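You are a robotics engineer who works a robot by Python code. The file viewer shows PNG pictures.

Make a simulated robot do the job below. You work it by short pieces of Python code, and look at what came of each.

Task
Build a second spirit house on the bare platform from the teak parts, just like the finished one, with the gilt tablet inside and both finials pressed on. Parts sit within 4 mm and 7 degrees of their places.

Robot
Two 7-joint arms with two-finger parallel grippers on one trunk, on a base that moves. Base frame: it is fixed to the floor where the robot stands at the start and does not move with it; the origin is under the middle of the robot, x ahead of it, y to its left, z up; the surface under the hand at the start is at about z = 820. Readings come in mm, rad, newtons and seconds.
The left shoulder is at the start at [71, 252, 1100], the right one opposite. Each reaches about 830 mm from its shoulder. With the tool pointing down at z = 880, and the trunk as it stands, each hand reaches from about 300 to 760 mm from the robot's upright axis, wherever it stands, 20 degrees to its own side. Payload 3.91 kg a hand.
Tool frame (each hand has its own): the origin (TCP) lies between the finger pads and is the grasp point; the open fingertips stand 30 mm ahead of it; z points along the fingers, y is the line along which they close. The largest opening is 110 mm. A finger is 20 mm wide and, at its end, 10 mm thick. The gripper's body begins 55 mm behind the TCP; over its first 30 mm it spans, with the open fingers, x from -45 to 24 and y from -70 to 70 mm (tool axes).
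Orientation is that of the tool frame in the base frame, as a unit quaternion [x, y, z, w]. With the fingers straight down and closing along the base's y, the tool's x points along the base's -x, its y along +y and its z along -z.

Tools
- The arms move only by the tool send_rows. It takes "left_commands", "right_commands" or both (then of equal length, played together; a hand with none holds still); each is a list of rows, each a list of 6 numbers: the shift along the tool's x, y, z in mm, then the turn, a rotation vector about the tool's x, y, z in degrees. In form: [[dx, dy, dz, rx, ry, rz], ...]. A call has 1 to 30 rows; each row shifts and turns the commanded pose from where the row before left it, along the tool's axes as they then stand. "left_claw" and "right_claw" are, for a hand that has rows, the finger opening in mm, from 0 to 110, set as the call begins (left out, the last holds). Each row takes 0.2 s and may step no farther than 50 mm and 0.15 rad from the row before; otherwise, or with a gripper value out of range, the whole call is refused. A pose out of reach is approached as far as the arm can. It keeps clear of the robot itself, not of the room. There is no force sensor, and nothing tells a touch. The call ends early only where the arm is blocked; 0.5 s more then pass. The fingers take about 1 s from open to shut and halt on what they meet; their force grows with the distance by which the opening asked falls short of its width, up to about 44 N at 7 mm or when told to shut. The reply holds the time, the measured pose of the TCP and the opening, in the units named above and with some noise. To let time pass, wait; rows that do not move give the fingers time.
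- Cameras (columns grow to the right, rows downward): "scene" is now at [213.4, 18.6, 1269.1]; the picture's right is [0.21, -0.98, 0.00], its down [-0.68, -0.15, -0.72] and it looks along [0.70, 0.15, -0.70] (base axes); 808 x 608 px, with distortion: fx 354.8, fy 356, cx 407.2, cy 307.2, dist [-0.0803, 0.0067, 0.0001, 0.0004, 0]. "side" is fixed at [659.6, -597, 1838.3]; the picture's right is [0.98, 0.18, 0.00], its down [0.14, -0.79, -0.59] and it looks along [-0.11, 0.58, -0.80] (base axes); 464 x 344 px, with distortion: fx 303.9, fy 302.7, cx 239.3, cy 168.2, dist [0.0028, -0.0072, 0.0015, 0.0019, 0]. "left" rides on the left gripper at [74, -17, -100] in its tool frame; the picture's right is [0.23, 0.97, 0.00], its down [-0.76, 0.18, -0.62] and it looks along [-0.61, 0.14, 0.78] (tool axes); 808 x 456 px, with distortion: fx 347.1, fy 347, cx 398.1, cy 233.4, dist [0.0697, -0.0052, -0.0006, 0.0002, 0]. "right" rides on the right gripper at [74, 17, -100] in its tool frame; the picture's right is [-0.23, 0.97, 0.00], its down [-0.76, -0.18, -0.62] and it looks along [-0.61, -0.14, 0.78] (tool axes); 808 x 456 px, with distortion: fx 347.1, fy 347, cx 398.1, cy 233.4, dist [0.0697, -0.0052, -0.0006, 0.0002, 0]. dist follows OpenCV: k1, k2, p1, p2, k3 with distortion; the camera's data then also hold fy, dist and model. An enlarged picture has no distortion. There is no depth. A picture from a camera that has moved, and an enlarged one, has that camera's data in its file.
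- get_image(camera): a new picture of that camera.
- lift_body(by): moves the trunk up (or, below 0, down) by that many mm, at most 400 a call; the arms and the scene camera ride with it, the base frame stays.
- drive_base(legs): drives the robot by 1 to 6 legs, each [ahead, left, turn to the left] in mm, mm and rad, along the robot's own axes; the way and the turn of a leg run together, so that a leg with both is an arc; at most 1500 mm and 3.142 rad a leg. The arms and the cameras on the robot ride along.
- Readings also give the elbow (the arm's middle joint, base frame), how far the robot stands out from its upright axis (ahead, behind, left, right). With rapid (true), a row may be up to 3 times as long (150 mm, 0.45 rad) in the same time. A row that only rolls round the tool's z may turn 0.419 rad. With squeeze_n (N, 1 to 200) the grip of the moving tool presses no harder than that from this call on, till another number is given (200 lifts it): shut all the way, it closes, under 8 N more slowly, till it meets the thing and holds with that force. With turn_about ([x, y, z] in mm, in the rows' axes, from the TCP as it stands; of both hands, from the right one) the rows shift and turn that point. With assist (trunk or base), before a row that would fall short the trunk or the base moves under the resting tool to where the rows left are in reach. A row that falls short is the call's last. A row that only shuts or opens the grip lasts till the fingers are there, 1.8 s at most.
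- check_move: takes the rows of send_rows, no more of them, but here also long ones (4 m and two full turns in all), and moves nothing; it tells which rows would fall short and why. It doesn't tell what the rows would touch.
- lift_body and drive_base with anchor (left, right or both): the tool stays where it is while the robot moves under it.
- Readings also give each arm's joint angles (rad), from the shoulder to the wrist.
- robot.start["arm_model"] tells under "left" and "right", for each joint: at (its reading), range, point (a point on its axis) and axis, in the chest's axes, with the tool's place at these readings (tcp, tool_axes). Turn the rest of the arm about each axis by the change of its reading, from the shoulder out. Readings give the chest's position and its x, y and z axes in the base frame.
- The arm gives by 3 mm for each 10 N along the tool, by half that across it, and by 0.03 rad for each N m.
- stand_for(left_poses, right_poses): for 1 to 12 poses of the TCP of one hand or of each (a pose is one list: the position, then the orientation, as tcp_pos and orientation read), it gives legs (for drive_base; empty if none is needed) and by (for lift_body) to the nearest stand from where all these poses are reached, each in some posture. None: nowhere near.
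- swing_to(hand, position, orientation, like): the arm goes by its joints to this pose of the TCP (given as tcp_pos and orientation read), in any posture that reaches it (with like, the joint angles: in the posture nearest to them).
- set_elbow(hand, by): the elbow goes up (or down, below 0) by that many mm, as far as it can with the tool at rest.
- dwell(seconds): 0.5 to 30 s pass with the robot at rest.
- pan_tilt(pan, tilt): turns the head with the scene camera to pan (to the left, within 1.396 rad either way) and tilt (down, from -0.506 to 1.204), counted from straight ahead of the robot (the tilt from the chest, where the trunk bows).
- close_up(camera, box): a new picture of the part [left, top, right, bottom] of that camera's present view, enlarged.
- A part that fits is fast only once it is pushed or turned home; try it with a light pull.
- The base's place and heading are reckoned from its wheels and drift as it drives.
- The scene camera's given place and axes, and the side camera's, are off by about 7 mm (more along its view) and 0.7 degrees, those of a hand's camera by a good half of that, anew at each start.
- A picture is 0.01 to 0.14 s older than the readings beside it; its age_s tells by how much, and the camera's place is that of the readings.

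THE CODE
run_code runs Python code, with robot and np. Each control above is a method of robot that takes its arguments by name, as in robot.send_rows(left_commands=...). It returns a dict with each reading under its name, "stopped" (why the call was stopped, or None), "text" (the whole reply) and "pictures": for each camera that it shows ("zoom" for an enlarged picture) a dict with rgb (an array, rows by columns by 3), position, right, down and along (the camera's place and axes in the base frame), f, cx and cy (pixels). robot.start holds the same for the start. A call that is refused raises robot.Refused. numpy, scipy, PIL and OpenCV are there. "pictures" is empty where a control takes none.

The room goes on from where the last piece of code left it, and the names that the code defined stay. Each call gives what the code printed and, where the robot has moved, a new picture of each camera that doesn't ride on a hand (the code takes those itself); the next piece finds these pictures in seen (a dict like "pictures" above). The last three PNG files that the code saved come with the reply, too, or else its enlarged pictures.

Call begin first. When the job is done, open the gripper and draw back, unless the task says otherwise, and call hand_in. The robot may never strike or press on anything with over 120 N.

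Request:
begin()

```text
The code runs in /workdir/runs/start0.
time_s: 0.0
left_tcp_pos: [343.5, 459.9, 1165.9]
left_orientation: [0.0, 1.0, 0.0, 0.0]
left_opening: 110.0
left_joint angles: [0.737, 2.016, 0.255, 1.873, 2.155, -1.862, 0.398]
left_elbow: [67.5, 551.4, 1251.9]
right_tcp_pos: [433.3, -344.5, 1145.5]
right_orientation: [0.0, 1.0, 0.0, -0.001]
right_opening: 110.0
right_joint angles: [0.164, 2.239, 0.696, 1.813, 2.232, -1.628, 0.614]
right_elbow: [165.9, -501.0, 1300.2]
trunk travel left (down, up): [-365.0, 150.0]
robot x, y, heading: [-2.8, -1.6, -0.002]
stands out: [485.0, 303.0, 626.0, 582.0]
chest position: [53.5, -0.1, 1109.5]
chest axes: [[0.8682, 0.0, -0.4962], [0.0, 1.0, 0.0], [0.4962, 0.0, 0.8682]]
head pan, tilt: [0.213, 0.77]
at 0 s; pictures: scene, side
```

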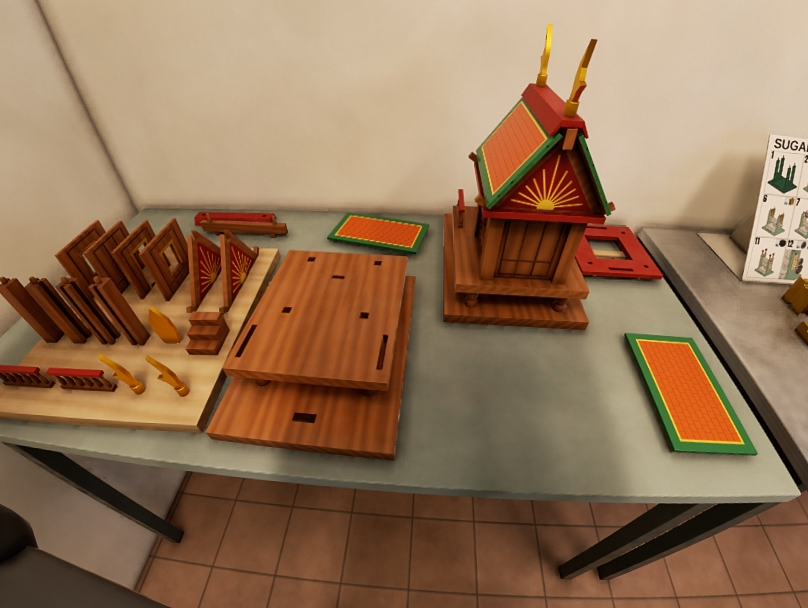

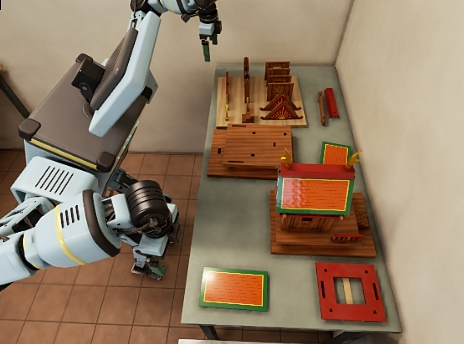

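```python
import numpy as np, cv2
from PIL import Image
print(robot.start.keys())
print(robot.start['arm_model'])
for k,v in robot.start['pictures'].items():
    print(k,{a:b for a,b in v.items() if a!='rgb'})
r=robot.close_up(camera='scene',box=[0,190,300,440])
print(r['text'])
print({a:b for a,b in r['pictures']['zoom'].items() if a!='rgb'}, r['pictures']['zoom']['rgb'].shape)
r=robot.close_up(camera='scene',box=[400,10,700,340])
r=robot.close_up(camera='scene',box=[180,190,460,470])
```

```text
dict_keys(['stopped', 'text', 'time_s', 'left_tcp_pos', 'left_orientation', 'left_opening', 'left_joint angles', 'left_elbow', 'right_tcp_pos', 'right_orientation', 'right_opening', 'right_joint angles', 'right_elbow', 'trunk travel left (down, up)', 'robot x, y, heading', 'stands out', 'chest position', 'chest axes', 'head pan, tilt', 'pictures', 'arm_model'])
{'left': {'at': [0.73688, 2.01586, 0.25482, 1.87204, 2.15618, -1.86174, 0.39828], 'range': [[-1.15192, 2.96706], [-0.40143, 2.56563], [-2.56563, 2.56563], [0.03491, 2.51327], [-2.86234, 2.86234], [-2.00713, 2.00713], [-3.00197, 3.00197]], 'point': [[20.0, 182.0, 0.0], [20.0, 252.0, 0.0], [-8.9, 342.1, 31.8], [-59.3, 549.1, 130.7], [-1.2, 537.5, 214.6], [129.2, 459.9, 358.2], [156.5, 459.9, 310.5]], 'axis': [[0.0, -1.0, 0.0], [0.7406, 0.0, 0.6719], [0.2892, -0.9026, -0.3188], [0.7736, 0.4166, -0.4775], [-0.6243, 0.3715, -0.6872], [-0.3367, -0.9217, -0.1924], [-0.4962, 0.0001, 0.8682]], 'slides': [False, False, False, False, False, False, False], 'tcp': [223.4, 459.9, 193.2], 'tool_axes': [[-0.8682, -0.0001, -0.4962], [0.0, 1.0, -0.0001], [0.4962, -0.0001, -0.8682]]}, 'right': {'at': [0.16354, 2.23943, 0.69551, 1.81392, 2.23193, -1.62857, 0.61383], 'range': [[-1.15192, 2.96706], [-0.40143, 2.56563], [-2.56563, 2.56563], [0.03491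, 2.51327], [-2.86234, 2.86234], [-2.00713, 2.00713], [-3.00197, 3.00197]], 'point': [[20.0, -182.0, 0.0], [20.0, -252.0, 0.0], [9.9, -330.3, 61.1], [6.7, -501.2, 222.2], [75.5, -464.7, 289.3], [217.5, -344.7, 384.4], [244.8, -344.7, 336.7]], 'axis': [[0.0, -1.0, 0.0], [-0.9867, 0.0, -0.1628], [-0.1009, -0.7847, 0.6116], [-0.7304, 0.4759, 0.49], [0.68, 0.5745, 0.4556], [0.4995, -0.8178, 0.2857], [0.4965, 0.0, -0.868]], 'slides': [False, False, False, False, False, False, False], 'tcp': [311.9, -344.7, 219.5], 'tool_axes': [[-0.868, 0.0006, -0.4965], [0.0005, 1.0, 0.0003], [0.4965, 0.0, -0.868]]}}
scene {'position': array([ 213.4,   18.6, 1269.1]), 'right': array([ 0.2116, -0.9773,  0.    ]), 'down': array([-0.6801, -0.1473, -0.7182]), 'along': array([ 0.7019,  0.152 , -0.6958]), 'f': 354.8, 'cx': 407.2, 'cy': 307.2, 'fy': 356.0, 'dist': array([-0.0803,  0.0067,  0.0001,  0.0004,  0.    ]), 'model': 'radial', 'age_s': 0.033}
right {'position': array([ 360. , -328.1, 1246.7]), 'right': array([ 2.288e-01,  9.735e-01, -1.000e-04]), 'down': array([ 0.7613, -0.1788,  0.6231]), 'along': array([ 0.6065, -0.1427, -0.7821]), 'f': 347.1, 'cx': 398.1, 'cy': 233.4, 'fy': 347.0, 'dist': array([ 0.0697, -0.0052, -0.0006,  0.0002,  0.    ]), 'model': 'radial', 'age_s': 0.023}
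left {'position': array([ 269.2,  441.8, 1267.3]), 'right': array([-0.2277,  0.9737,  0.002 ]), 'down': array([0.7607, 0.1765, 0.6246]), 'along': array([ 0.6078,  0.1437, -0.7809]), 'f': 347.1, 'cx': 398.1, 'cy': 233.4, 'fy': 347.0, 'dist': array([ 0.0697, -0.0052, -0.0006,  0.0002,  0.    ]), 'model': 'radial', 'age_s': 0.049}
side {'position': array([ 659.6, -597. , 1838.3]), 'right': array([0.9838, 0.1794, 0.    ]), 'down': array([ 0.1444, -0.7914, -0.594 ]), 'along': array([-0.1066,  0.5844, -0.8045]), 'f': 303.9, 'cx': 239.3, 'cy': 168.2, 'fy': 302.7, 'dist': array([ 0.0028, -0.0072,  0.0015,  0.0019,  0.    ]), 'model': 'radial', 'age_s': 0.084}
2.13 times; it has an f, cx and cy of its own
{'position': array([ 213.4,   18.6, 1269.1]), 'right': array([ 0.2116, -0.9773,  0.    ]), 'down': array([-0.6801, -0.1473, -0.7182]), 'along': array([ 0.7019,  0.152 , -0.6958]), 'f': 754.9, 'cx': 1017.6, 'cy': 285.2, 'age_s': 0.033} (609, 808, 3)
at 0 s; pictures: 002_zoom.png, 003_zoom.png, 004_zoom.png
```

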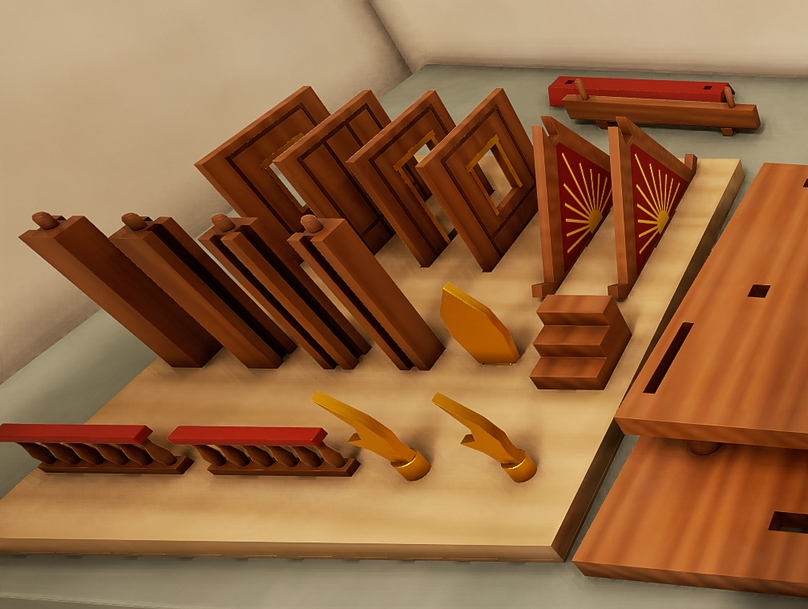

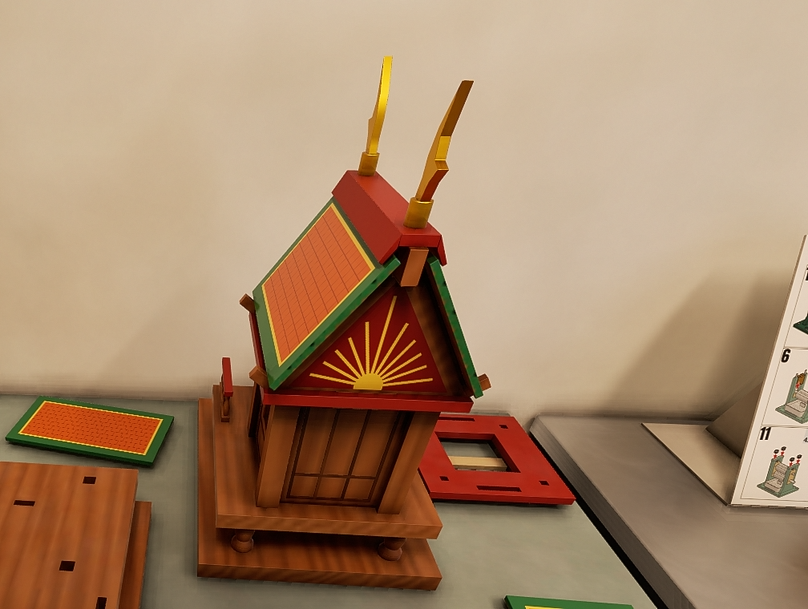

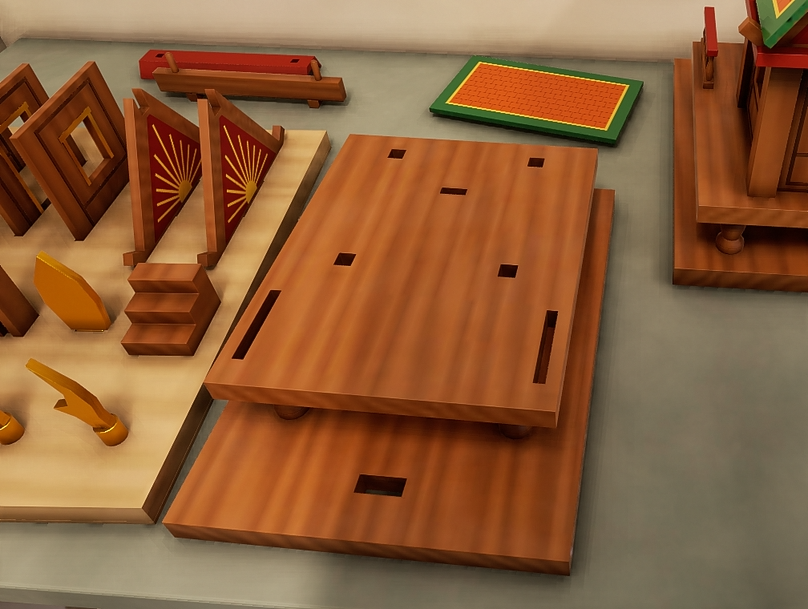

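```python
r=robot.close_up(camera='side',box=[250,130,400,330])
r=robot.close_up(camera='side',box=[195,50,365,190])
def save(p,name): Image.fromarray(p['rgb']).save(name)
l=robot.get_image(camera='left'); rr=robot.get_image(camera='right')
print(l['text'])
im=np.vstack([l['pictures']['left']['rgb'],rr['pictures']['right']['rgb']])
Image.fromarray(im).save('hands.png')
r=robot.close_up(camera='side',box=[250,130,400,330]); save(r['pictures']['zoom'],'s1.png')
r=robot.close_up(camera='side',box=[195,50,365,190]); save(r['pictures']['zoom'],'s2.png')
```

```text
taken
at 0 s; pictures: hands.png, s1.png, s2.png
```

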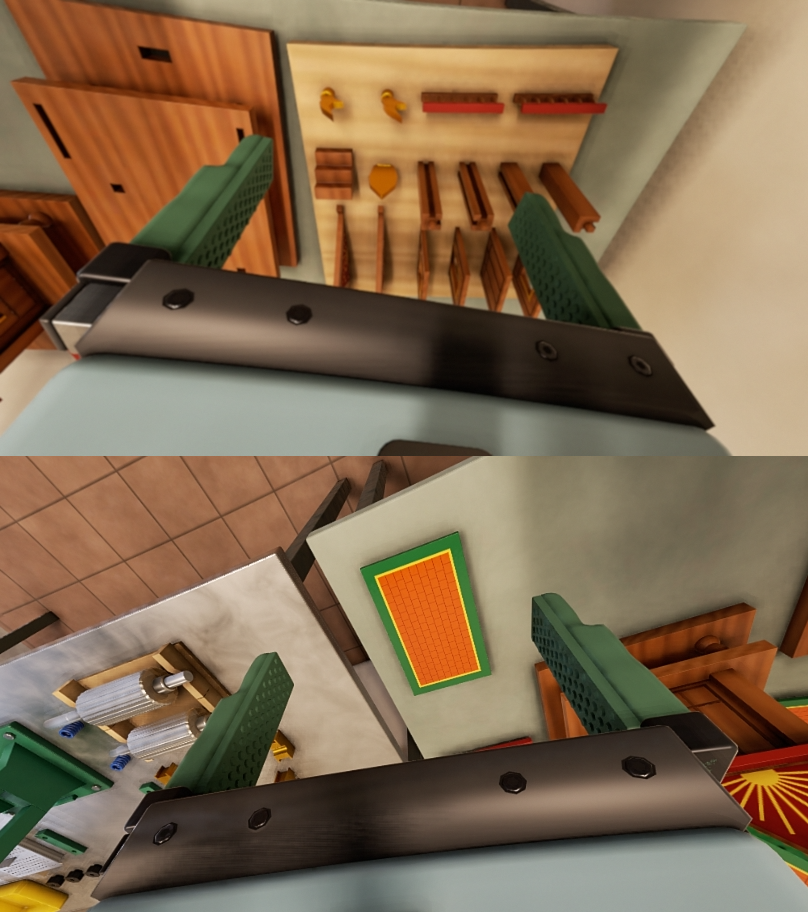

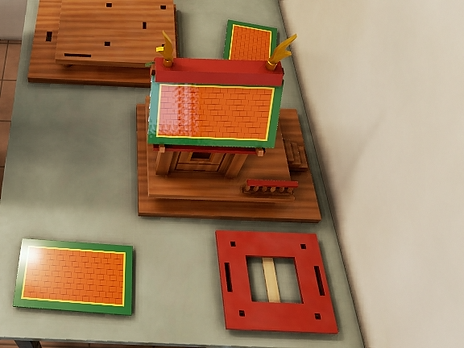

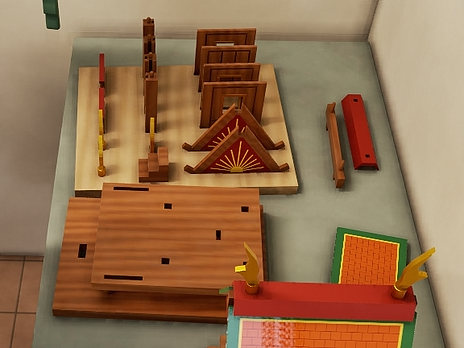

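```python
import time,os
lib = r'''
import numpy as np, cv2, pickle, time
from PIL import Image, ImageDraw
from scipy.spatial.transform import Rotation as Rot
from scipy.optimize import least_squares
np.set_printoptions(precision=2,suppress=True,linewidth=160)
def A(*a): return np.array(a,float)
def camR(p): return np.array([p['right'],p['down'],p['along']],float)
def proj(p,X):
    X=np.atleast_2d(np.array(X,float)); c=(X-p['position'])@camR(p).T
    x=c[:,0]/c[:,2]; y=c[:,1]/c[:,2]
    if 'dist' in p:
        k1,k2,p1,p2,k3=p['dist']; r2=x*x+y*y; g=1+k1*r2+k2*r2*r2+k3*r2**3
        x,y=x*g+2*p1*x*y+p2*(r2+2*x*x), y*g+p1*(r2+2*y*y)+2*p2*x*y
    return np.c_[p['f']*x+p['cx'],p.get('fy',p['f'])*y+p['cy']]
def norm_uv(p,uv):
    uv=np.atleast_2d(np.array(uv,float))
    x=(uv[:,0]-p['cx'])/p['f']; y=(uv[:,1]-p['cy'])/p.get('fy',p['f'])
    if 'dist' in p:
        k1,k2,p1,p2,k3=p['dist']; x0,y0=x.copy(),y.copy()
        for i in range(30):
            r2=x*x+y*y; g=1+k1*r2+k2*r2*r2+k3*r2**3
            x,y=(x0-2*p1*x*y-p2*(r2+2*x*x))/g,(y0-p1*(r2+2*y*y)-2*p2*x*y)/g
    return np.c_[x,y,np.ones(len(x))]
def ray(p,uv):
    d=norm_uv(p,uv)@camR(p); return d/np.linalg.norm(d,axis=1)[:,None]
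def onplane(p,uv,z,ax=2):
    d=ray(p,uv); t=(z-p['position'][ax])/d[:,ax]; return p['position']+d*t[:,None]
def tri(obs):
    M=np.zeros((3,3)); b=np.zeros(3)
    for p,uv in obs:
        d=ray(p,uv)[0]; P=np.eye(3)-np.outer(d,d); M+=P; b+=P@p['position']
    X=np.linalg.solve(M,b)
    e=[np.linalg.norm(np.cross(ray(p,uv)[0],X-p['position'])) for p,uv in obs]
    return X,np.array(e)
'''
open('lib.py','w').write(lib); exec(lib)
for i in range(6):
    r=robot.get_image(camera='left')
    print({k:v for k,v in r.items() if k not in('pictures','text')}, r['pictures']['left']['position'],r['pictures']['left']['along']*1000)
r=robot.dwell(seconds=0.5);print(r['text'])
r=robot.dwell(seconds=0.5);print(r['text'])
print(os.cpu_count())
```

```text
{'stopped': None, 'taken': ''} [ 269.2  441.8 1267.3] [ 607.8  143.7 -780.9]
{'stopped': None, 'taken': ''} [ 269.2  441.8 1267.3] [ 607.8  143.7 -780.9]
{'stopped': None, 'taken': ''} [ 269.2  441.8 1267.3] [ 607.8  143.7 -780.9]
{'stopped': None, 'taken': ''} [ 269.2  441.8 1267.3] [ 607.8  143.7 -780.9]
{'stopped': None, 'taken': ''} [ 269.2  441.8 1267.3] [ 607.8  143.7 -780.9]
{'stopped': None, 'taken': ''} [ 269.2  441.8 1267.3] [ 607.8  143.7 -780.9]
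time_s: 0.5
left_tcp_pos: [343.5, 459.9, 1165.9]
left_orientation: [0.0, 1.0, 0.0, 0.0]
left_opening: 110.0
left_joint angles: [0.737, 2.016, 0.255, 1.873, 2.157, -1.862, 0.398]
left_elbow: [67.5, 551.4, 1251.9]
right_tcp_pos: [433.3, -344.5, 1145.5]
right_orientation: [0.0, 1.0, 0.0, -0.001]
right_opening: 110.0
right_joint angles: [0.164, 2.239, 0.696, 1.813, 2.232, -1.628, 0.614]
right_elbow: [165.9, -501.0, 1300.2]
trunk travel left (down, up): [-365.0, 150.0]
robot x, y, heading: [-2.8, -1.6, -0.002]
stands out: [485.0, 303.0, 626.0, 582.0]
chest position: [53.5, -0.1, 1109.5]
chest axes: [[0.8682, 0.0, -0.4962], [0.0, 1.0, 0.0], [0.4962, 0.0, 0.8682]]
head pan, tilt: [0.213, 0.77]
time_s: 1.0
left_tcp_pos: [343.5, 459.9, 1165.9]
left_orientation: [0.0, 1.0, 0.0, 0.0]
left_opening: 110.0
left_joint angles: [0.737, 2.016, 0.255, 1.873, 2.155, -1.862, 0.398]
left_elbow: [67.5, 551.4, 1251.9]
right_tcp_pos: [433.3, -344.5, 1145.5]
right_orientation: [0.0, 1.0, 0.0, -0.001]
right_opening: 110.0
right_joint angles: [0.164, 2.239, 0.696, 1.813, 2.232, -1.628, 0.614]
right_elbow: [165.9, -501.0, 1300.2]
trunk travel left (down, up): [-365.0, 150.0]
robot x, y, heading: [-2.8, -1.6, -0.002]
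stands out: [485.0, 303.0, 626.0, 582.0]
chest position: [53.5, -0.1, 1109.5]
chest axes: [[0.8682, 0.0, -0.4962], [0.0, 1.0, 0.0], [0.4962, 0.0, 0.8682]]
head pan, tilt: [0.213, 0.77]
2
at 1 s; pictures: scene, side
```

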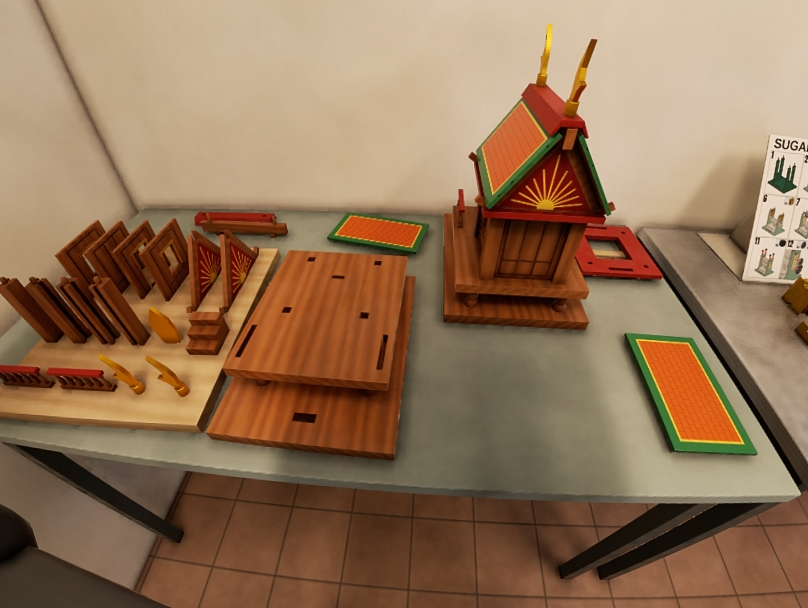

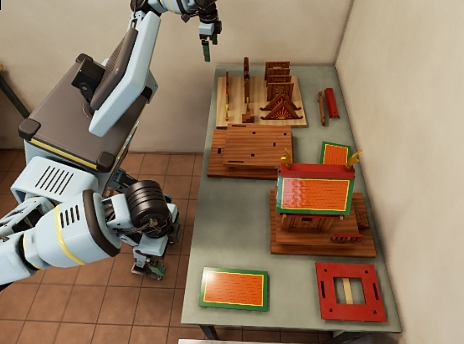

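```python
S=robot.start['pictures']['scene']; D=robot.start['pictures']['side']
for n,uv in dict(tabFR=(800,495),tabBR=(637,228),tabBL=(145,208),baseFL=(208,436),baseFR=(395,459),trayFR=(202,430),mFL=(443,321),mFR=(587,329),panel=(672,451),panel2=(757,455),panel3=(625,334),plate=(663,278),beam=(240,232),p2=(378,232)).items():
    print(n,onplane(S,uv,820))
for n,a,b in [('deckFL',(223,369),(214,128)),('deckFR',(388,383),(210,164)),('deckBR',(407,255),(294,164)),('deckBL',(289,250),(291,126)),('fin1',(550,24),(360,151)),('fin2',(595,40),(287,149)),('baseFR',(395,455),(207,175))]:
    print(n,tri([(S,a),(D,b)]))
```

```text
tabFR [[ 434.85 -450.89  820.  ]]
tabBR [[1062.94 -381.7   820.  ]]
tabBL [[896.68 907.47 820.  ]]
baseFL [[363.52 328.74 820.  ]]
baseFR [[391.92  73.22 820.  ]]
trayFR [[369.21 342.25 820.  ]]
mFL [[645.88  48.14 820.  ]]
mFR [[ 679.59 -201.45  820.  ]]
panel [[ 471.65 -288.63  820.  ]]
panel2 [[ 484.67 -412.05  820.  ]]
panel3 [[ 681.35 -267.29  820.  ]]
plate [[ 864.68 -386.24  820.  ]]
beam [[833.83 562.74 820.  ]]
p2 [[898.23 236.81 820.  ]]
deckFL (array([398.73, 266.38, 930.51]), array([14.23, 14.23]))
deckFR (array([428.78,  80.5 , 921.24]), array([10.66, 10.66]))
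deckBR (array([737.73, 138.8 , 890.59]), array([9.25, 9.25]))
deckBL (array([712.98, 361.08, 880.95]), array([2.83, 2.83]))
fin1 (array([ 875.27,  -48.69, 1231.05]), array([2.76, 2.76]))
fin2 (array([ 689.18,  -77.58, 1231.74]), array([3.73, 3.73]))
baseFR (array([399.09,  77.72, 823.64]), array([4.84, 4.84]))
at 1 s; pictures: none, as the robot has not moved
```

```python
lib2 = r'''
R0=np.diag([-1.,1,-1])
def Rz(d): return Rot.from_euler('z',d,degrees=True).as_matrix()
def Ry(d): return Rot.from_euler('y',d,degrees=True).as_matrix()
def Rx(d): return Rot.from_euler('x',d,degrees=True).as_matrix()
def down(yaw=0,pitch=0,roll=0):
    # pitch>0: fingers lean toward the yawed +x (forward)
    return Rz(yaw)@Ry(-pitch)@Rx(roll)@R0
LAST={}
CMD={}
def upd(r):
    for k,v in r.items():
        if k not in('pictures','text'): LAST[k]=v
    return r
def meas(h): return np.array(LAST[h+'_tcp_pos'],float),Rot.from_quat(LAST[h+'_orientation']).as_matrix()
def sync(h=None):
    for k in ([h] if h else ['left','right']): CMD[k]=meas(k)
def mkrows(p0,Ra,p1,Rb,step=40,astep=0.12,nmin=1):
    rv=Rot.from_matrix(Ra.T@Rb).as_rotvec()
    n=int(max(nmin,np.ceil(np.linalg.norm(p1-p0)/step),np.ceil(np.linalg.norm(rv)/astep)))
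    rows=[];Rc=Ra.copy(); dR=Rot.from_rotvec(rv/n).as_matrix()
    for i in range(n):
        rows.append([float(x) for x in np.r_[Rc.T@((p1-p0)/n),np.degrees(rv/n)]]); Rc=Rc@dR
    return rows
def err(h):
    p,R=meas(h); pc,Rc=CMD[h]
    return p-pc,np.degrees(Rot.from_matrix(R@Rc.T).as_rotvec())
def extra(r):
    std=('time_s','left_','right_','trunk travel','robot x','stands out','chest ','head pan')
    return ' | '.join(l for l in r['text'].split('\n') if not l.startswith(std))
class Halt(Exception): pass
def move(h,pos=None,R=None,step=40,astep=0.12,claw=None,quiet=False,hold=0,**kw):
    p0,Ra=CMD[h]; p1=p0 if pos is None else np.array(pos,float); Rb=Ra if R is None else R
    rows=mkrows(p0,Ra,p1,Rb,step,astep)+[[0.]*6]*hold
    for i in range(0,len(rows),30):
        a={h+'_commands':rows[i:i+30]}
        if claw is not None: a[h+'_claw']=float(claw)
        r=upd(robot.send_rows(**a,**kw))
        if r['stopped']:
            print('STOPPED',r['stopped'],extra(r),meas(h)[0]); sync(h); raise Halt(r['stopped'])
    CMD[h]=(p1.copy(),Rb.copy())
    if not quiet:
        e=err(h); print(h,'at',meas(h)[0],'err',e[0],e[1],'open',LAST[h+'_opening'],extra(r))
    return r
def check(h,pos,R=None,frm=None):
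    p0,Ra=CMD[h]; rows=[]
    pts=[(pos,R)] if not isinstance(pos,list) or not isinstance(pos[0],tuple) else pos
    for p1,Rb in pts:
        p1=np.array(p1,float); Rb=Ra if Rb is None else Rb
        rows+=mkrows(p0,Ra,p1,Rb,1500,3.2); p0,Ra=p1,Rb
    return robot.check_move(**{h+'_commands':rows})['text']
def grip(h,w,**kw):
    r=upd(robot.send_rows(**{h+'_commands':[[0.]*6],h+'_claw':float(w)},**kw))
    print(h,'opening',LAST[h+'_opening'],'err',*err(h),extra(r)); return r
PICS={}
def shot(cam,name=None,box=None,save=True):
    p=(robot.get_image(camera=cam)['pictures'][cam] if box is None else robot.close_up(camera=cam,box=[int(b) for b in box])['pictures']['zoom'])
    p=dict(p); p['cam']=cam; p['state']=dict(LAST)
    if name:
        PICS[name]=p
        if save: Image.fromarray(p['rgb']).save(name+'.png')
    return p
'''
open('lib2.py','w').write(lib2); exec(lib2)
upd(r); print(r['left_tcp_pos'],r['left_orientation']); sync()
CMD['left']=(CMD['left'][0],R0.copy())
print(check('left',A(560,230,1120),down(6,-20)))
print(check('left',A(700,230,950),down(6)))
print(check('left',A(830,560,870),down(6)))
print(check('left',A(900,237,870),down(6)))
print(check('right',A(900,-330,870),down(6)))
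```

```text
[343.5, 459.9, 1165.9] [0.0, 1.0, 0.0, 0.0]
left hand would fall short: row 1 (row 1: joint 2, 6 at its end (1 is at the shoulder); short by 36.0 mm and 0.035 rad; another posture of the arm reaches the last pose; with assist the robot looks for a place from which the rows are in reach)
left hand would fall short: row 1 (row 1: joint 2 at its end (1 is at the shoulder); short by 85.0 mm and 0.017 rad; another posture of the arm reaches the last pose; with assist the robot looks for a place from which the rows are in reach)
left hand would fall short: row 1 (row 1: joint 2 at its end (1 is at the shoulder); short by 216.0 mm and 0.035 rad; no clear posture reaches the last pose from here; it does with the base 300.0 mm ahead and 0.0 to the left; with assist the robot looks for a place from which the rows are in reach)
left hand would fall short: row 1 (row 1: joint 2 at its end (1 is at the shoulder); short by 291.0 mm and 0.052 rad; no clear posture reaches the last pose from here; it does with the base 300.0 mm ahead and 0.0 to the left; with assist the robot looks for a place from which the rows are in reach)
right hand would fall short: row 1 (row 1: joint 2 at its end (1 is at the shoulder); short by 286.0 mm and 0.052 rad; no clear posture reaches the last pose from here; it does with the base 300.0 mm ahead and 0.0 to the left; with assist the robot looks for a place from which the rows are in reach)
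at 1 s; pictures: scene, side
```

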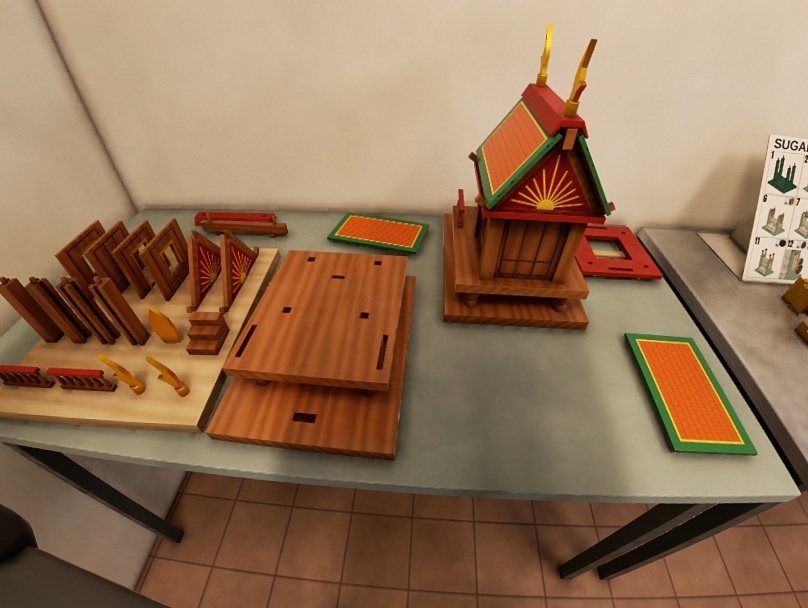

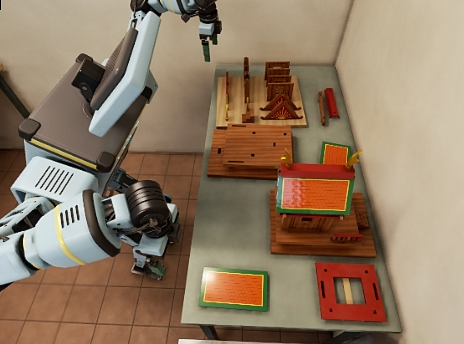

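```python
lib3=r'''
AM=robot.start['arm_model']
def chest():
    return np.array(LAST['chest position'],float),np.array(LAST['chest axes'],float).T
def _rod(a,t):
    K=np.array([[0,-a[2],a[1]],[a[2],0,-a[0]],[-a[1],a[0],0]]); return np.eye(3)+np.sin(t)*K+(1-np.cos(t))*K@K
_AM={h:dict(ax=np.array(AM[h]['axis'])/np.linalg.norm(AM[h]['axis'],axis=1)[:,None],pt=np.array(AM[h]['point']),at=np.array(AM[h]['at']),tcp=np.array(AM[h]['tcp']),T=np.array(AM[h]['tool_axes']).T,rg=np.array(AM[h]['range'])) for h in ('left','right')}
def fk(h,q,ch=None,full=False):
    m=_AM[h]; cp,cR=ch or chest(); R=cR.copy(); t=cp.copy(); pts=[];axs=[]
    for i in range(7):
        pts.append(R@m['pt'][i]+t); axs.append(R@m['ax'][i])
        Ri=_rod(m['ax'][i],q[i]-m['at'][i]); t=t+R@(m['pt'][i]-Ri@m['pt'][i]); R=R@Ri
    if full: return R@m['tcp']+t,R@m['T'],np.array(pts),np.array(axs)
    return R@m['tcp']+t,R@m['T']
def ik(h,pos,R,q0,ch=None,it=60,margin=0.05):
    m=_AM[h]; q=np.array(q0,float); lo=m['rg'][:,0]+margin; hi=m['rg'][:,1]-margin
    for i in range(it):
        p,Rc,pts,axs=fk(h,q,ch,True)
        e=np.r_[(pos-p)/300,Rot.from_matrix(R@Rc.T).as_rotvec()]
        if np.linalg.norm(e)<1e-3: return q,0.
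        J=np.vstack([np.cross(axs,p-pts).T/300,axs.T]); w=np.ones(7)
        for k in range(3):
            Jw=J*w; dq=w*(Jw.T@np.linalg.solve(Jw@Jw.T+0.002*np.eye(6),e))
            bad=((q>=hi)&(dq>0))|((q<=lo)&(dq<0))
            if not bad.any(): break
            w[bad]=0
        dq*=min(1,0.5/max(1e-9,np.abs(dq).max())); q=np.clip(q+dq,lo,hi)
    return q,np.linalg.norm(e)
def iks(h,pos,R,ch=None,n=40,seed=0):
    m=_AM[h]; rng=np.random.default_rng(seed); out=[]
    for i in range(n):
        q,e=ik(h,np.array(pos,float),R,rng.uniform(m['rg'][:,0],m['rg'][:,1]),ch)
        if e==0: out.append((np.min(np.minimum(q-m['rg'][:,0],m['rg'][:,1]-q)),q,fk(h,q,ch,True)[2][3]))
    return sorted(out,key=lambda a:-a[0])
def Q(h): return np.array(LAST[h+'_joint angles'])
def quat(R): return [float(x) for x in Rot.from_matrix(R).as_quat()]
'''
open('lib3.py','w').write(lib3); exec(lib3)
for h in('left','right'): print(fk(h,Q(h),full=True)[:3])
for m,q,e in iks('left',A(620,230,950),down(6))[:12]: print(round(m,2),q,e)
shot('side','a',[0,30,300,344])
```

```text
(array([ 343.25,  459.82, 1166.35]), array([[-1.,  0.,  0.],
       [ 0.,  1.,  0.],
       [-0.,  0., -1.]]), array([[  70.86,  181.9 , 1099.58],
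       [  70.86,  251.9 , 1099.58],
       [  61.54,  341.99, 1141.54],
       [  66.84,  548.98, 1252.44],
       [ 158.91,  537.28, 1296.44],
       [ 343.32,  459.49, 1356.34],
       [ 343.36,  459.59, 1301.38]]))
(array([ 433.44, -344.84, 1145.74]), array([[-1.,  0.,  0.],
       [ 0.,  1.,  0.],
       [-0.,  0., -1.]]), array([[  70.86, -182.1 , 1099.58],
       [  70.86, -252.1 , 1099.58],
       [  92.37, -330.43, 1157.61],
       [ 169.44, -501.39, 1299.05],
       [ 262.46, -464.96, 1323.31],
       [ 432.98, -345.08, 1335.74],
       [ 433.11, -345.01, 1280.78]]))
0.39 [ 2.49  0.48 -2.17  1.27  2.05 -1.32  0.72] [ 359.8   383.02 1204.28]
0.34 [ 2.12  0.57 -1.5   1.27  1.57 -1.67  0.81] [ 367.6   405.04 1111.26]
0.33 [ 2.11  0.57 -1.48  1.27  1.56 -1.67  0.81] [ 367.69  405.04 1108.56]
0.17 [ 1.94  0.53 -1.17  1.27 -1.8   1.84 -2.35] [ 370.51  395.92 1066.22]
0.11 [ 1.88  0.5  -1.05  1.27  1.25 -1.9   0.77] [ 371.47  388.8  1049.26]
0.07 [ 1.84  0.48 -0.98  1.27 -1.95  1.94 -2.39] [ 372.03  383.47 1039.36]
at 1 s; pictures: a.png
```

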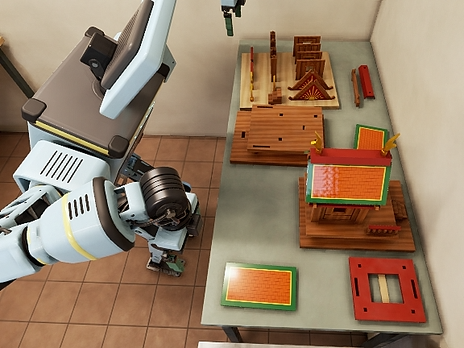

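```python
r=upd(robot.lift_body(by=140)); print(r['text']); sync()
r=upd(robot.pan_tilt(pan=0.0,tilt=1.2)); shot('scene','a')
r=upd(robot.pan_tilt(pan=0.3,tilt=0.6))
```

```text
time_s: 3.3
left_tcp_pos: [345.3, 460.0, 1305.0]
left_orientation: [0.0, 1.0, 0.0, -0.004]
left_opening: 110.0
left_joint angles: [0.108, 2.138, 0.326, 1.721, 2.178, -1.71, 0.304]
left_elbow: [51.8, 526.9, 1436.9]
right_tcp_pos: [435.0, -347.0, 1284.1]
right_orientation: [0.0, 1.0, 0.0, -0.004]
right_opening: 110.0
right_joint angles: [-0.3, 2.412, 0.593, 1.607, 2.302, -1.515, 0.457]
right_elbow: [148.8, -459.5, 1474.6]
trunk travel left (down, up): [-505.0, 10.0]
robot x, y, heading: [-2.7, -1.6, -0.002]
stands out: [486.0, 280.0, 603.0, 542.0]
chest position: [-7.7, 0.8, 1256.2]
chest axes: [[0.9866, 0.0, -0.163], [0.0, 1.0, 0.0], [0.163, 0.0, 0.9866]]
head pan, tilt: [0.213, 0.77]
at 6 s; pictures: scene, side, a.png
```

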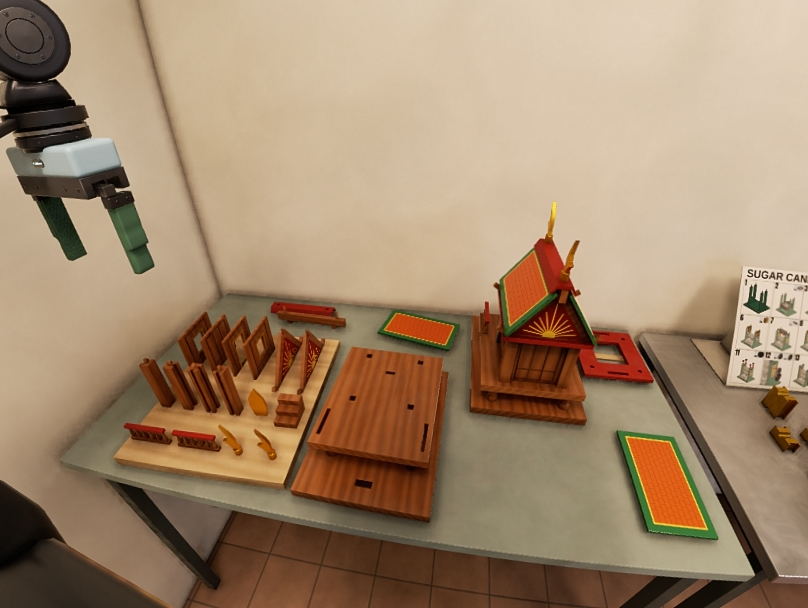

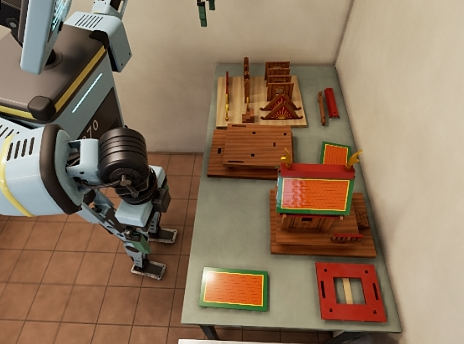

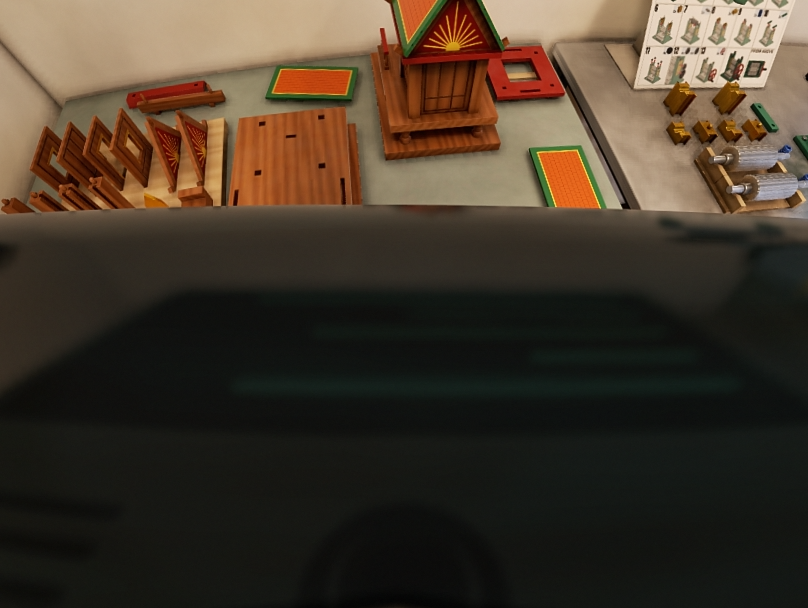

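```python
CH={140:chest()}
r=upd(robot.lift_body(by=-70)); CH[70]=chest(); print(LAST['chest position'],LAST['chest axes'],LAST['trunk travel left (down, up)']); sync()
print(meas('left')[0],meas('right')[0])
for P in [(520,230,1100),(500,400,1100),(500,560,1100),(600,230,1050)]:
    s=iks('left',A(*P),down(6)); print(P)
    for m,q,e in s[:3]: print('  ',round(m,2),q,e)
```

```text
[33.1, 0.1, 1182.5] [[0.9222, 0.0, -0.3868], [0.0, 1.0, 0.0001], [0.3868, -0.0001, 0.9222]] [-435.0, 80.0]
[ 343.3  461.2 1238.7] [ 431.8 -344.2 1217.3]
(520, 230, 1100)
   0.4 [ 2.57  0.66 -2.09  1.63  2.03 -1.43  0.92] [ 290.84  434.43 1320.17]
   0.26 [ 2.7   0.58 -2.31  1.63 -0.97  1.3  -2.3 ] [ 281.41  414.89 1354.53]
   0.24 [ 2.15  0.73 -1.49  1.63  1.72 -1.77  1.03] [ 314.78  451.4  1226.05]
(500, 400, 1100)
   0.36 [-0.65  2.09  1.19  1.62  1.83 -1.64  0.63] [ 220.55  527.45 1260.01]
   0.35 [ 2.46  1.06 -1.91  1.61  1.81 -1.66  0.63] [ 221.54  528.2  1255.51]
   0.32 [ 2.65  1.01 -2.17  1.62  1.91 -1.55  0.6 ] [ 216.03  521.02 1285.56]
(500, 560, 1100)
   0.45 [2.52 0.06 2.03 1.24 0.87 1.35 2.15] [ 339.67  300.41 1336.95]
   0.42 [2.55 0.08 2.08 1.24 0.82 1.33 2.18] [ 334.79  305.08 1343.94]
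   0.41 [2.35 0.01 1.76 1.24 1.15 1.52 2.05] [ 362.59  283.77 1292.68]
(600, 230, 1050)
   0.32 [ 2.06  0.56 -1.52  1.26  1.61 -1.69  0.81] [ 347.8   404.07 1202.78]
   0.31 [ 2.05  0.56 -1.51  1.26  1.61 -1.69  0.81] [ 348.03  403.84 1201.53]
   0.28 [ 2.47  0.44 -2.28  1.26  2.17 -1.3   0.68] [ 334.17  372.4  1306.3 ]
at 7 s; pictures: scene, side
```

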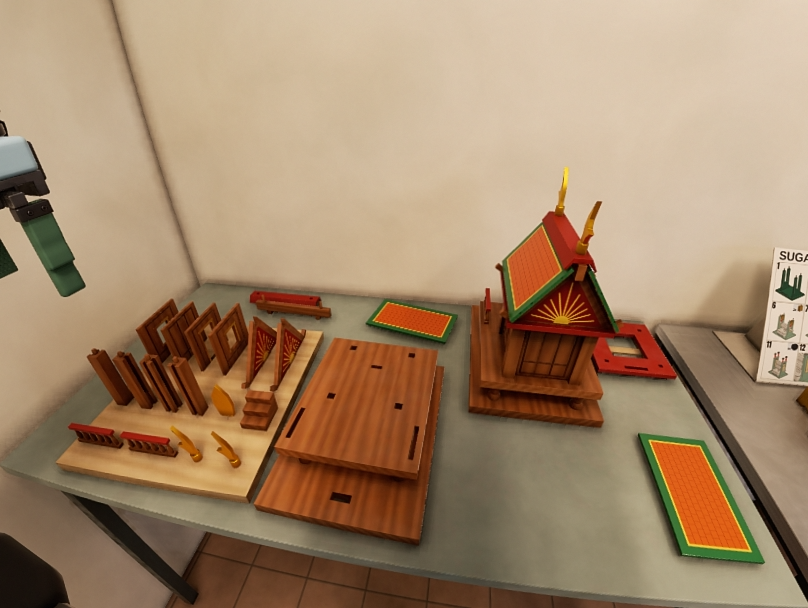

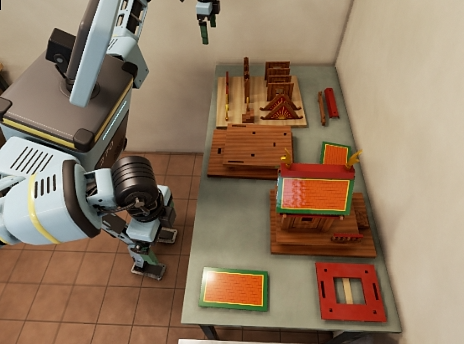

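```python
def swing(h,pos,R,like=None):
    kw={} if like is None else dict(like=[float(x) for x in like])
    r=upd(robot.swing_to(hand=h,position=[float(x) for x in pos],orientation=quat(R),**kw))
    if r['stopped']: print('STOPPED',r['stopped']); sync(h); raise Halt()
    CMD[h]=(np.array(pos,float),R.copy()); print(h,meas(h)[0],*err(h),Q(h),extra(r)); return r
q,e=ik('left',A(450,330,1130),down(6),[2.55,0.85,-2.05,1.7,1.9,-1.5,0.8]); print(q,e)
swing('left',A(450,330,1130),down(6),q)
print(LAST['chest position'],LAST['robot x, y, heading'])
shot('left','c0')
```

```text
[ 2.68  1.02 -2.05  1.86  1.95 -1.62  0.87] 0.0
left [ 451.   329.8 1129.5] [ 1.  -0.2 -0.5] [ 0.12 -0.11 -0.04] [ 2.61  1.04 -1.95  1.87  1.92 -1.66  0.89] 
[35.0, -0.3, 1184.8] [-2.8, -1.6, -0.002]
at 13 s; pictures: scene, side, c0.png
```

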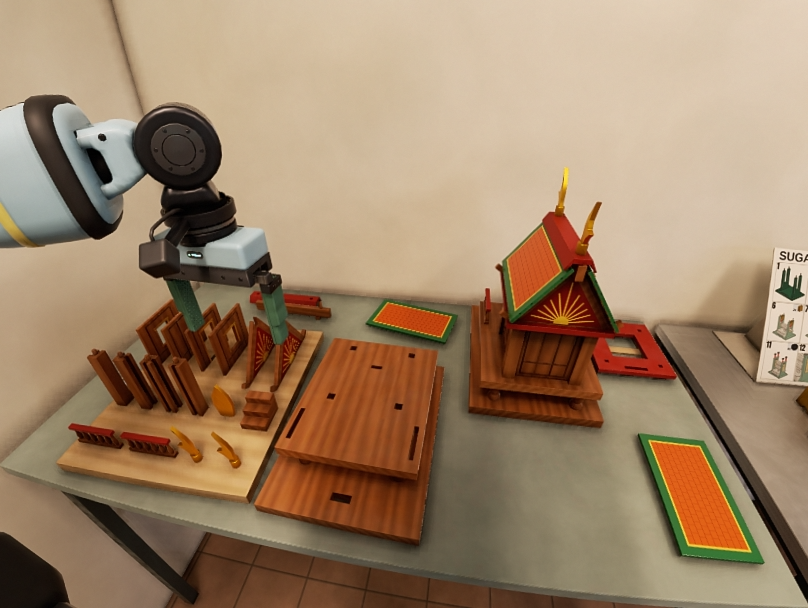

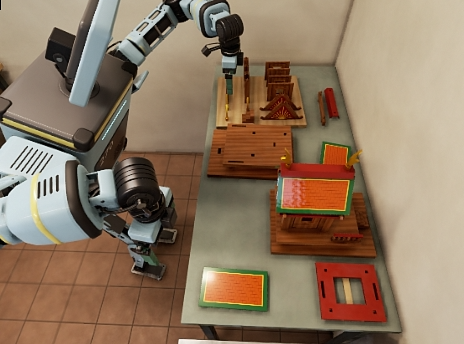

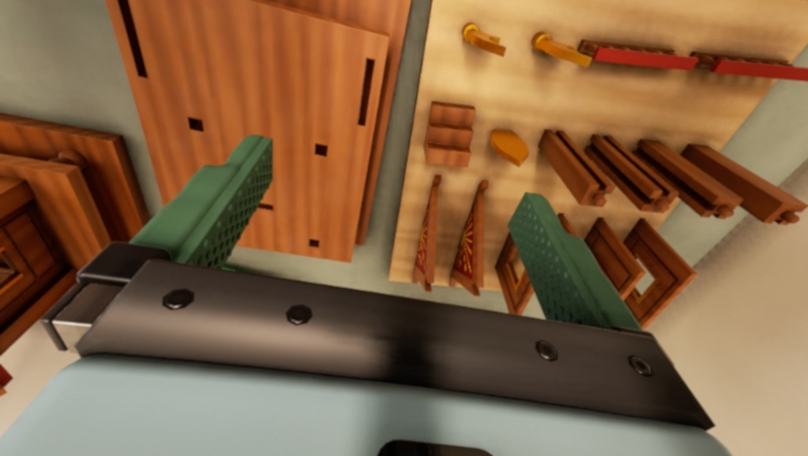

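```python
def mosaic(cam,name,z=2.0,region=(0,0,808,300)):
    # undistorted enlarged tiles merged into one pinhole picture
    W,H=(808,456) if cam in('left','right') else (808,608)
    w,h=W/z,H/z; l,t,rt,b=region
    nx=int(np.ceil((rt-l-20)/(w-20))); ny=int(np.ceil((b-t-20)/(h-20)))
    xs=np.linspace(l,rt-w,nx) if nx>1 else [l]; ys=np.linspace(t,b-h,ny) if ny>1 else [t]
    tiles=[shot(cam,box=[x,y,x+w,y+h]) for x in xs for y in ys]
    f=np.mean([p['f'] for p in tiles])
    ex=np.array([[(-p['cx'])/p['f']*f,(-p['cy'])/p['f']*f,(p['rgb'].shape[1]-1-p['cx'])/p['f']*f,(p['rgb'].shape[0]-1-p['cy'])/p['f']*f] for p in tiles])
    x0,y0,x1,y1=np.floor(ex[:,0].min()),np.floor(ex[:,1].min()),ex[:,2].max(),ex[:,3].max()
    out=np.zeros((int(y1-y0)+1,int(x1-x0)+1,3),np.float32); ws=np.zeros(out.shape[:2],np.float32)
    for p in tiles:
        s=f/p['f']; M=np.array([[s,0,-p['cx']*s-x0],[0,s,-p['cy']*s-y0]])
        hh,ww=p['rgb'].shape[:2]; wt=np.outer(np.minimum(np.arange(hh),np.arange(hh)[::-1])+0.01,np.minimum(np.arange(ww),np.arange(ww)[::-1])+0.01).astype(np.float32)
        wt=np.minimum(wt,2000)
        im=cv2.warpAffine(p['rgb'].astype(np.float32),M,out.shape[1::-1],flags=cv2.INTER_CUBIC,borderMode=cv2.BORDER_REPLICATE); wt=cv2.warpAffine(wt,M,out.shape[1::-1])
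        out+=im*wt[...,None]; ws+=wt
    out=np.clip(out/np.maximum(ws,1e-6)[...,None],0,255).astype(np.uint8)
    p=dict(tiles[0]); p.update(rgb=out,f=f,cx=-x0,cy=-y0); PICS[name]=p
    return p
t=time.time()
robot.dwell(seconds=0.5)
p=mosaic('left','c0',2.5); print(time.time()-t,p['rgb'].shape,p['f']); save(p,'a.png')
```

```text
6.381223201751709 (744, 1965, 3) 877.5500000000001
at 13 s; pictures: scene, side, a.png
```

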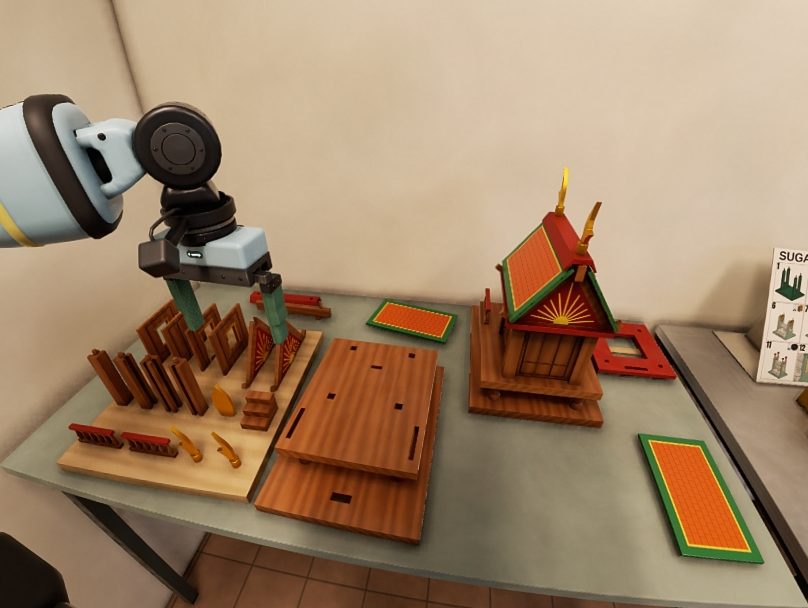

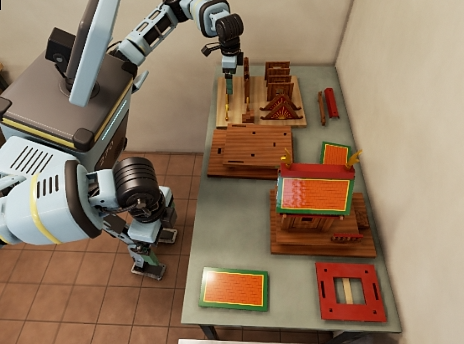

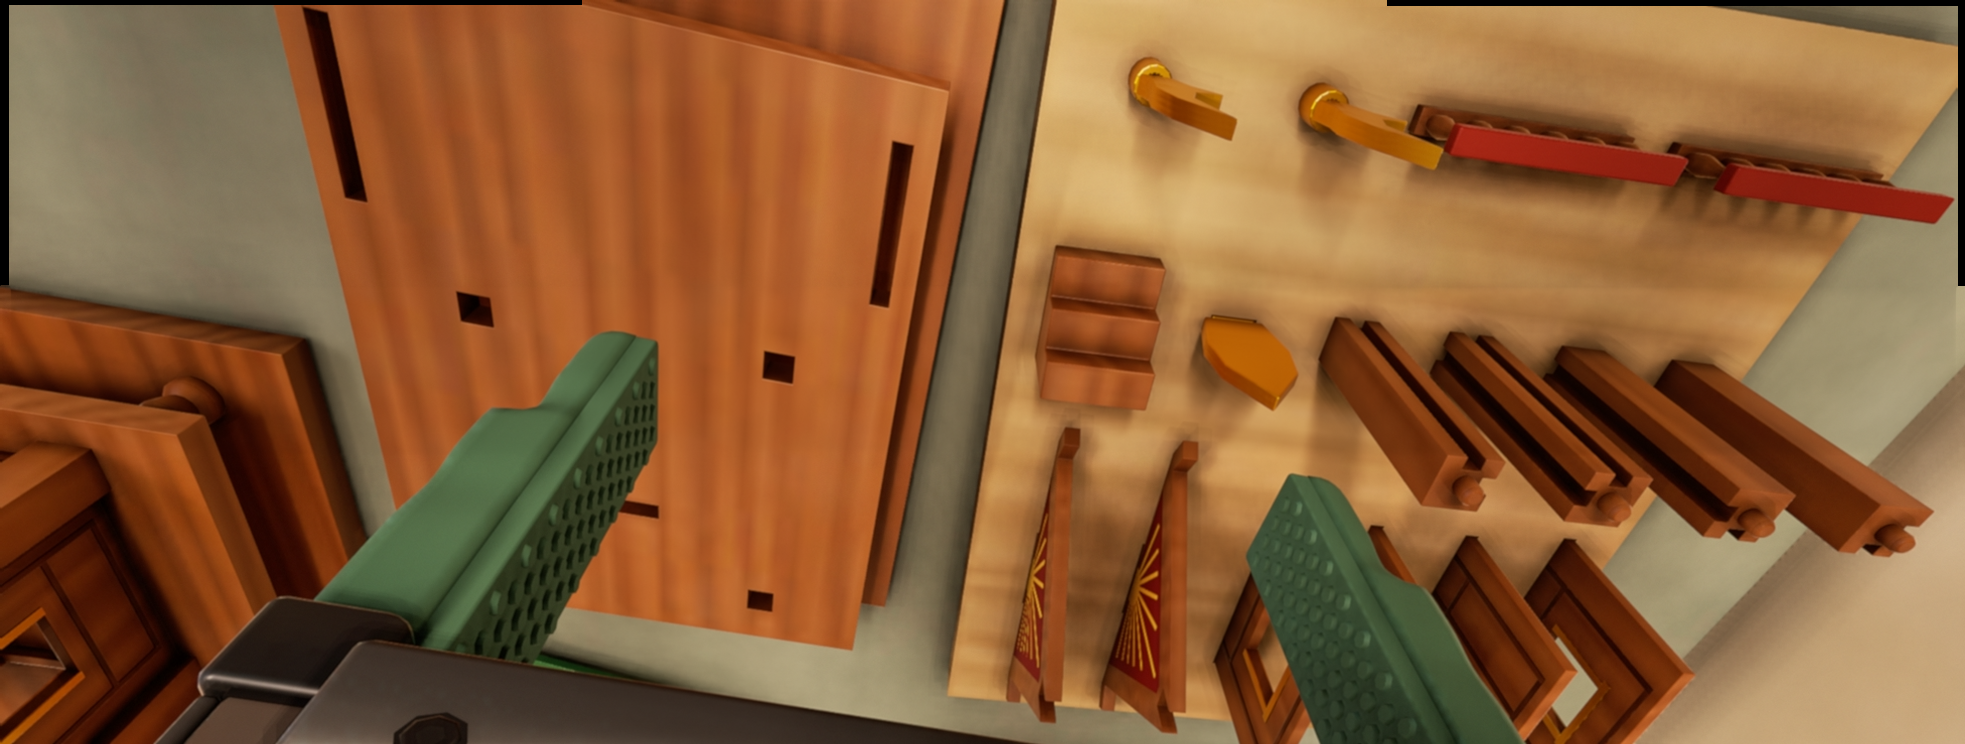

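```python
def go(h,pos=None,R=None,**kw):
    pos=CMD[h][0] if pos is None else pos
    t=check(h,np.array(pos,float),R)
    if 'fall short' in t: print('NO:',pos,t); raise Halt(t)
    return move(h,pos,R,**kw)
def still(s=0.5): return upd(robot.dwell(seconds=s))
print(check('left',A(420,210,1100),down(6)))
views={'c1':((420,210,1100),down(6)),'c2':((530,220,1080),down(6,-12)),'c3':((540,260,1100),down(-60)),'c4':((520,420,1110),down(-70)),'c5':((500,600,1120),down(-60)),'c6':((420,620,1120),down(6)),'c7':((540,500,1120),down(6,-10)),'c8':((410,480,1110),down(6)),'c9':((520,380,1110),down(75))}
for n,(P,R) in views.items():
    try:
        go('left',A(*P),R); still(); mosaic('left',n,2.5); print(n,err('left'),LAST['chest position'],LAST['robot x, y, heading'])
    except Halt: pass
```

```text
every row is in reach
left at [ 420.2  209.9 1100. ] err [ 0.2 -0.1  0. ] [ 0.13 -0.22 -0.04] open 110.0 left joints allow a turn about the tool's z of: [4.363, -1.92]
c1 (array([ 0.4, -0.2,  0. ]), array([ 0.12, -0.11, -0.04])) [35.0, 0.3, 1182.1] [-2.8, -1.6, -0.002]
left at [ 531.2  219.2 1077.4] err [ 1.2 -0.8 -2.6] [-0.2   0.4   0.01] open 110.0 left joints allow a turn about the tool's z of: [3.84, -2.269]
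c2 (array([ 0.7, -0.9, -2.3]), array([ 0.04,  0.19, -0.01])) [34.2, 1.1, 1183.7] [-2.8, -1.6, -0.002]
left at [ 540.2  260.7 1100.8] err [0.2 0.7 0.8] [-0.2   0.11  0.25] open 110.0 left joints allow a turn about the tool's z of: [2.618, -3.491]
c3 (array([0.2, 0.6, 0.8]), array([-0.04,  0.16,  0.16])) [34.1, -0.2, 1181.5] [-2.8, -1.6, -0.002]
left at [ 519.2  420.8 1111.7] err [-0.8  0.8  1.7] [-0.2  -0.28  0.04] open 110.0 left joints allow a turn about the tool's z of: [2.094, -3.84]
c4 (array([ 0.6,  0.1, -0.2]), array([-0.09,  0.07,  0.2 ])) [34.9, -0.1, 1181.0] [-2.8, -1.6, -0.002]
left at [ 501.1  601.2 1120. ] err [1.1 1.2 0. ] [ 0.16  0.04 -0.  ] open 110.0 left joints allow a turn about the tool's z of: [1.745, -4.189]
c5 (array([0.8, 1.2, 0.4]), array([ 0.36, -0.07, -0.  ])) [33.8, -0.2, 1183.0] [-2.8, -1.6, -0.002]
left at [ 419.7  621.1 1119.8] err [-0.3  1.1 -0.2] [ 0.36 -0.21 -0.04] open 110.0 left joints allow a turn about the tool's z of: [2.967, -2.793]
c6 (array([-0.1,  1. , -0.4]), array([ 0.23, -0.1 , -0.16])) [33.9, -0.2, 1183.0] [-2.8, -1.6, -0.002]
left at [ 540.   500.4 1119.3] err [ 0.   0.4 -0.7] [ 0.07 -0.    0.09] open 110.0 left joints allow a turn about the tool's z of: [3.142, -2.793]
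c7 (array([ 0.8, -0.7, -0.7]), array([ 0.07, -0.  ,  0.09])) [34.1, -0.0, 1186.2] [-2.8, -1.6, -0.002]
left at [ 410.1  479.8 1110.7] err [ 0.1 -0.2  0.7] [ 0.24 -0.22  0.07] open 110.0 left joints allow a turn about the tool's z of: [3.491, -2.443]
c8 (array([ 0.4, -0.1,  0.6]), array([ 0.01, -0.23,  0.19])) [35.8, -0.2, 1182.3] [-2.8, -1.6, -0.002]
left at [ 518.6  377.7 1111. ] err [-1.4 -2.3  1. ] [-0.25 -0.05  0.05] open 110.0 left joints allow a turn about the tool's z of: [4.887, -1.222]
c9 (array([-1.3, -2. ,  0.7]), array([-0.16,  0.02, -0.11])) [35.1, 0.6, 1183.2] [-2.8, -1.6, -0.002]
at 33 s; pictures: scene, side, 124_zoom.png, 125_zoom.png, 126_zoom.png
```

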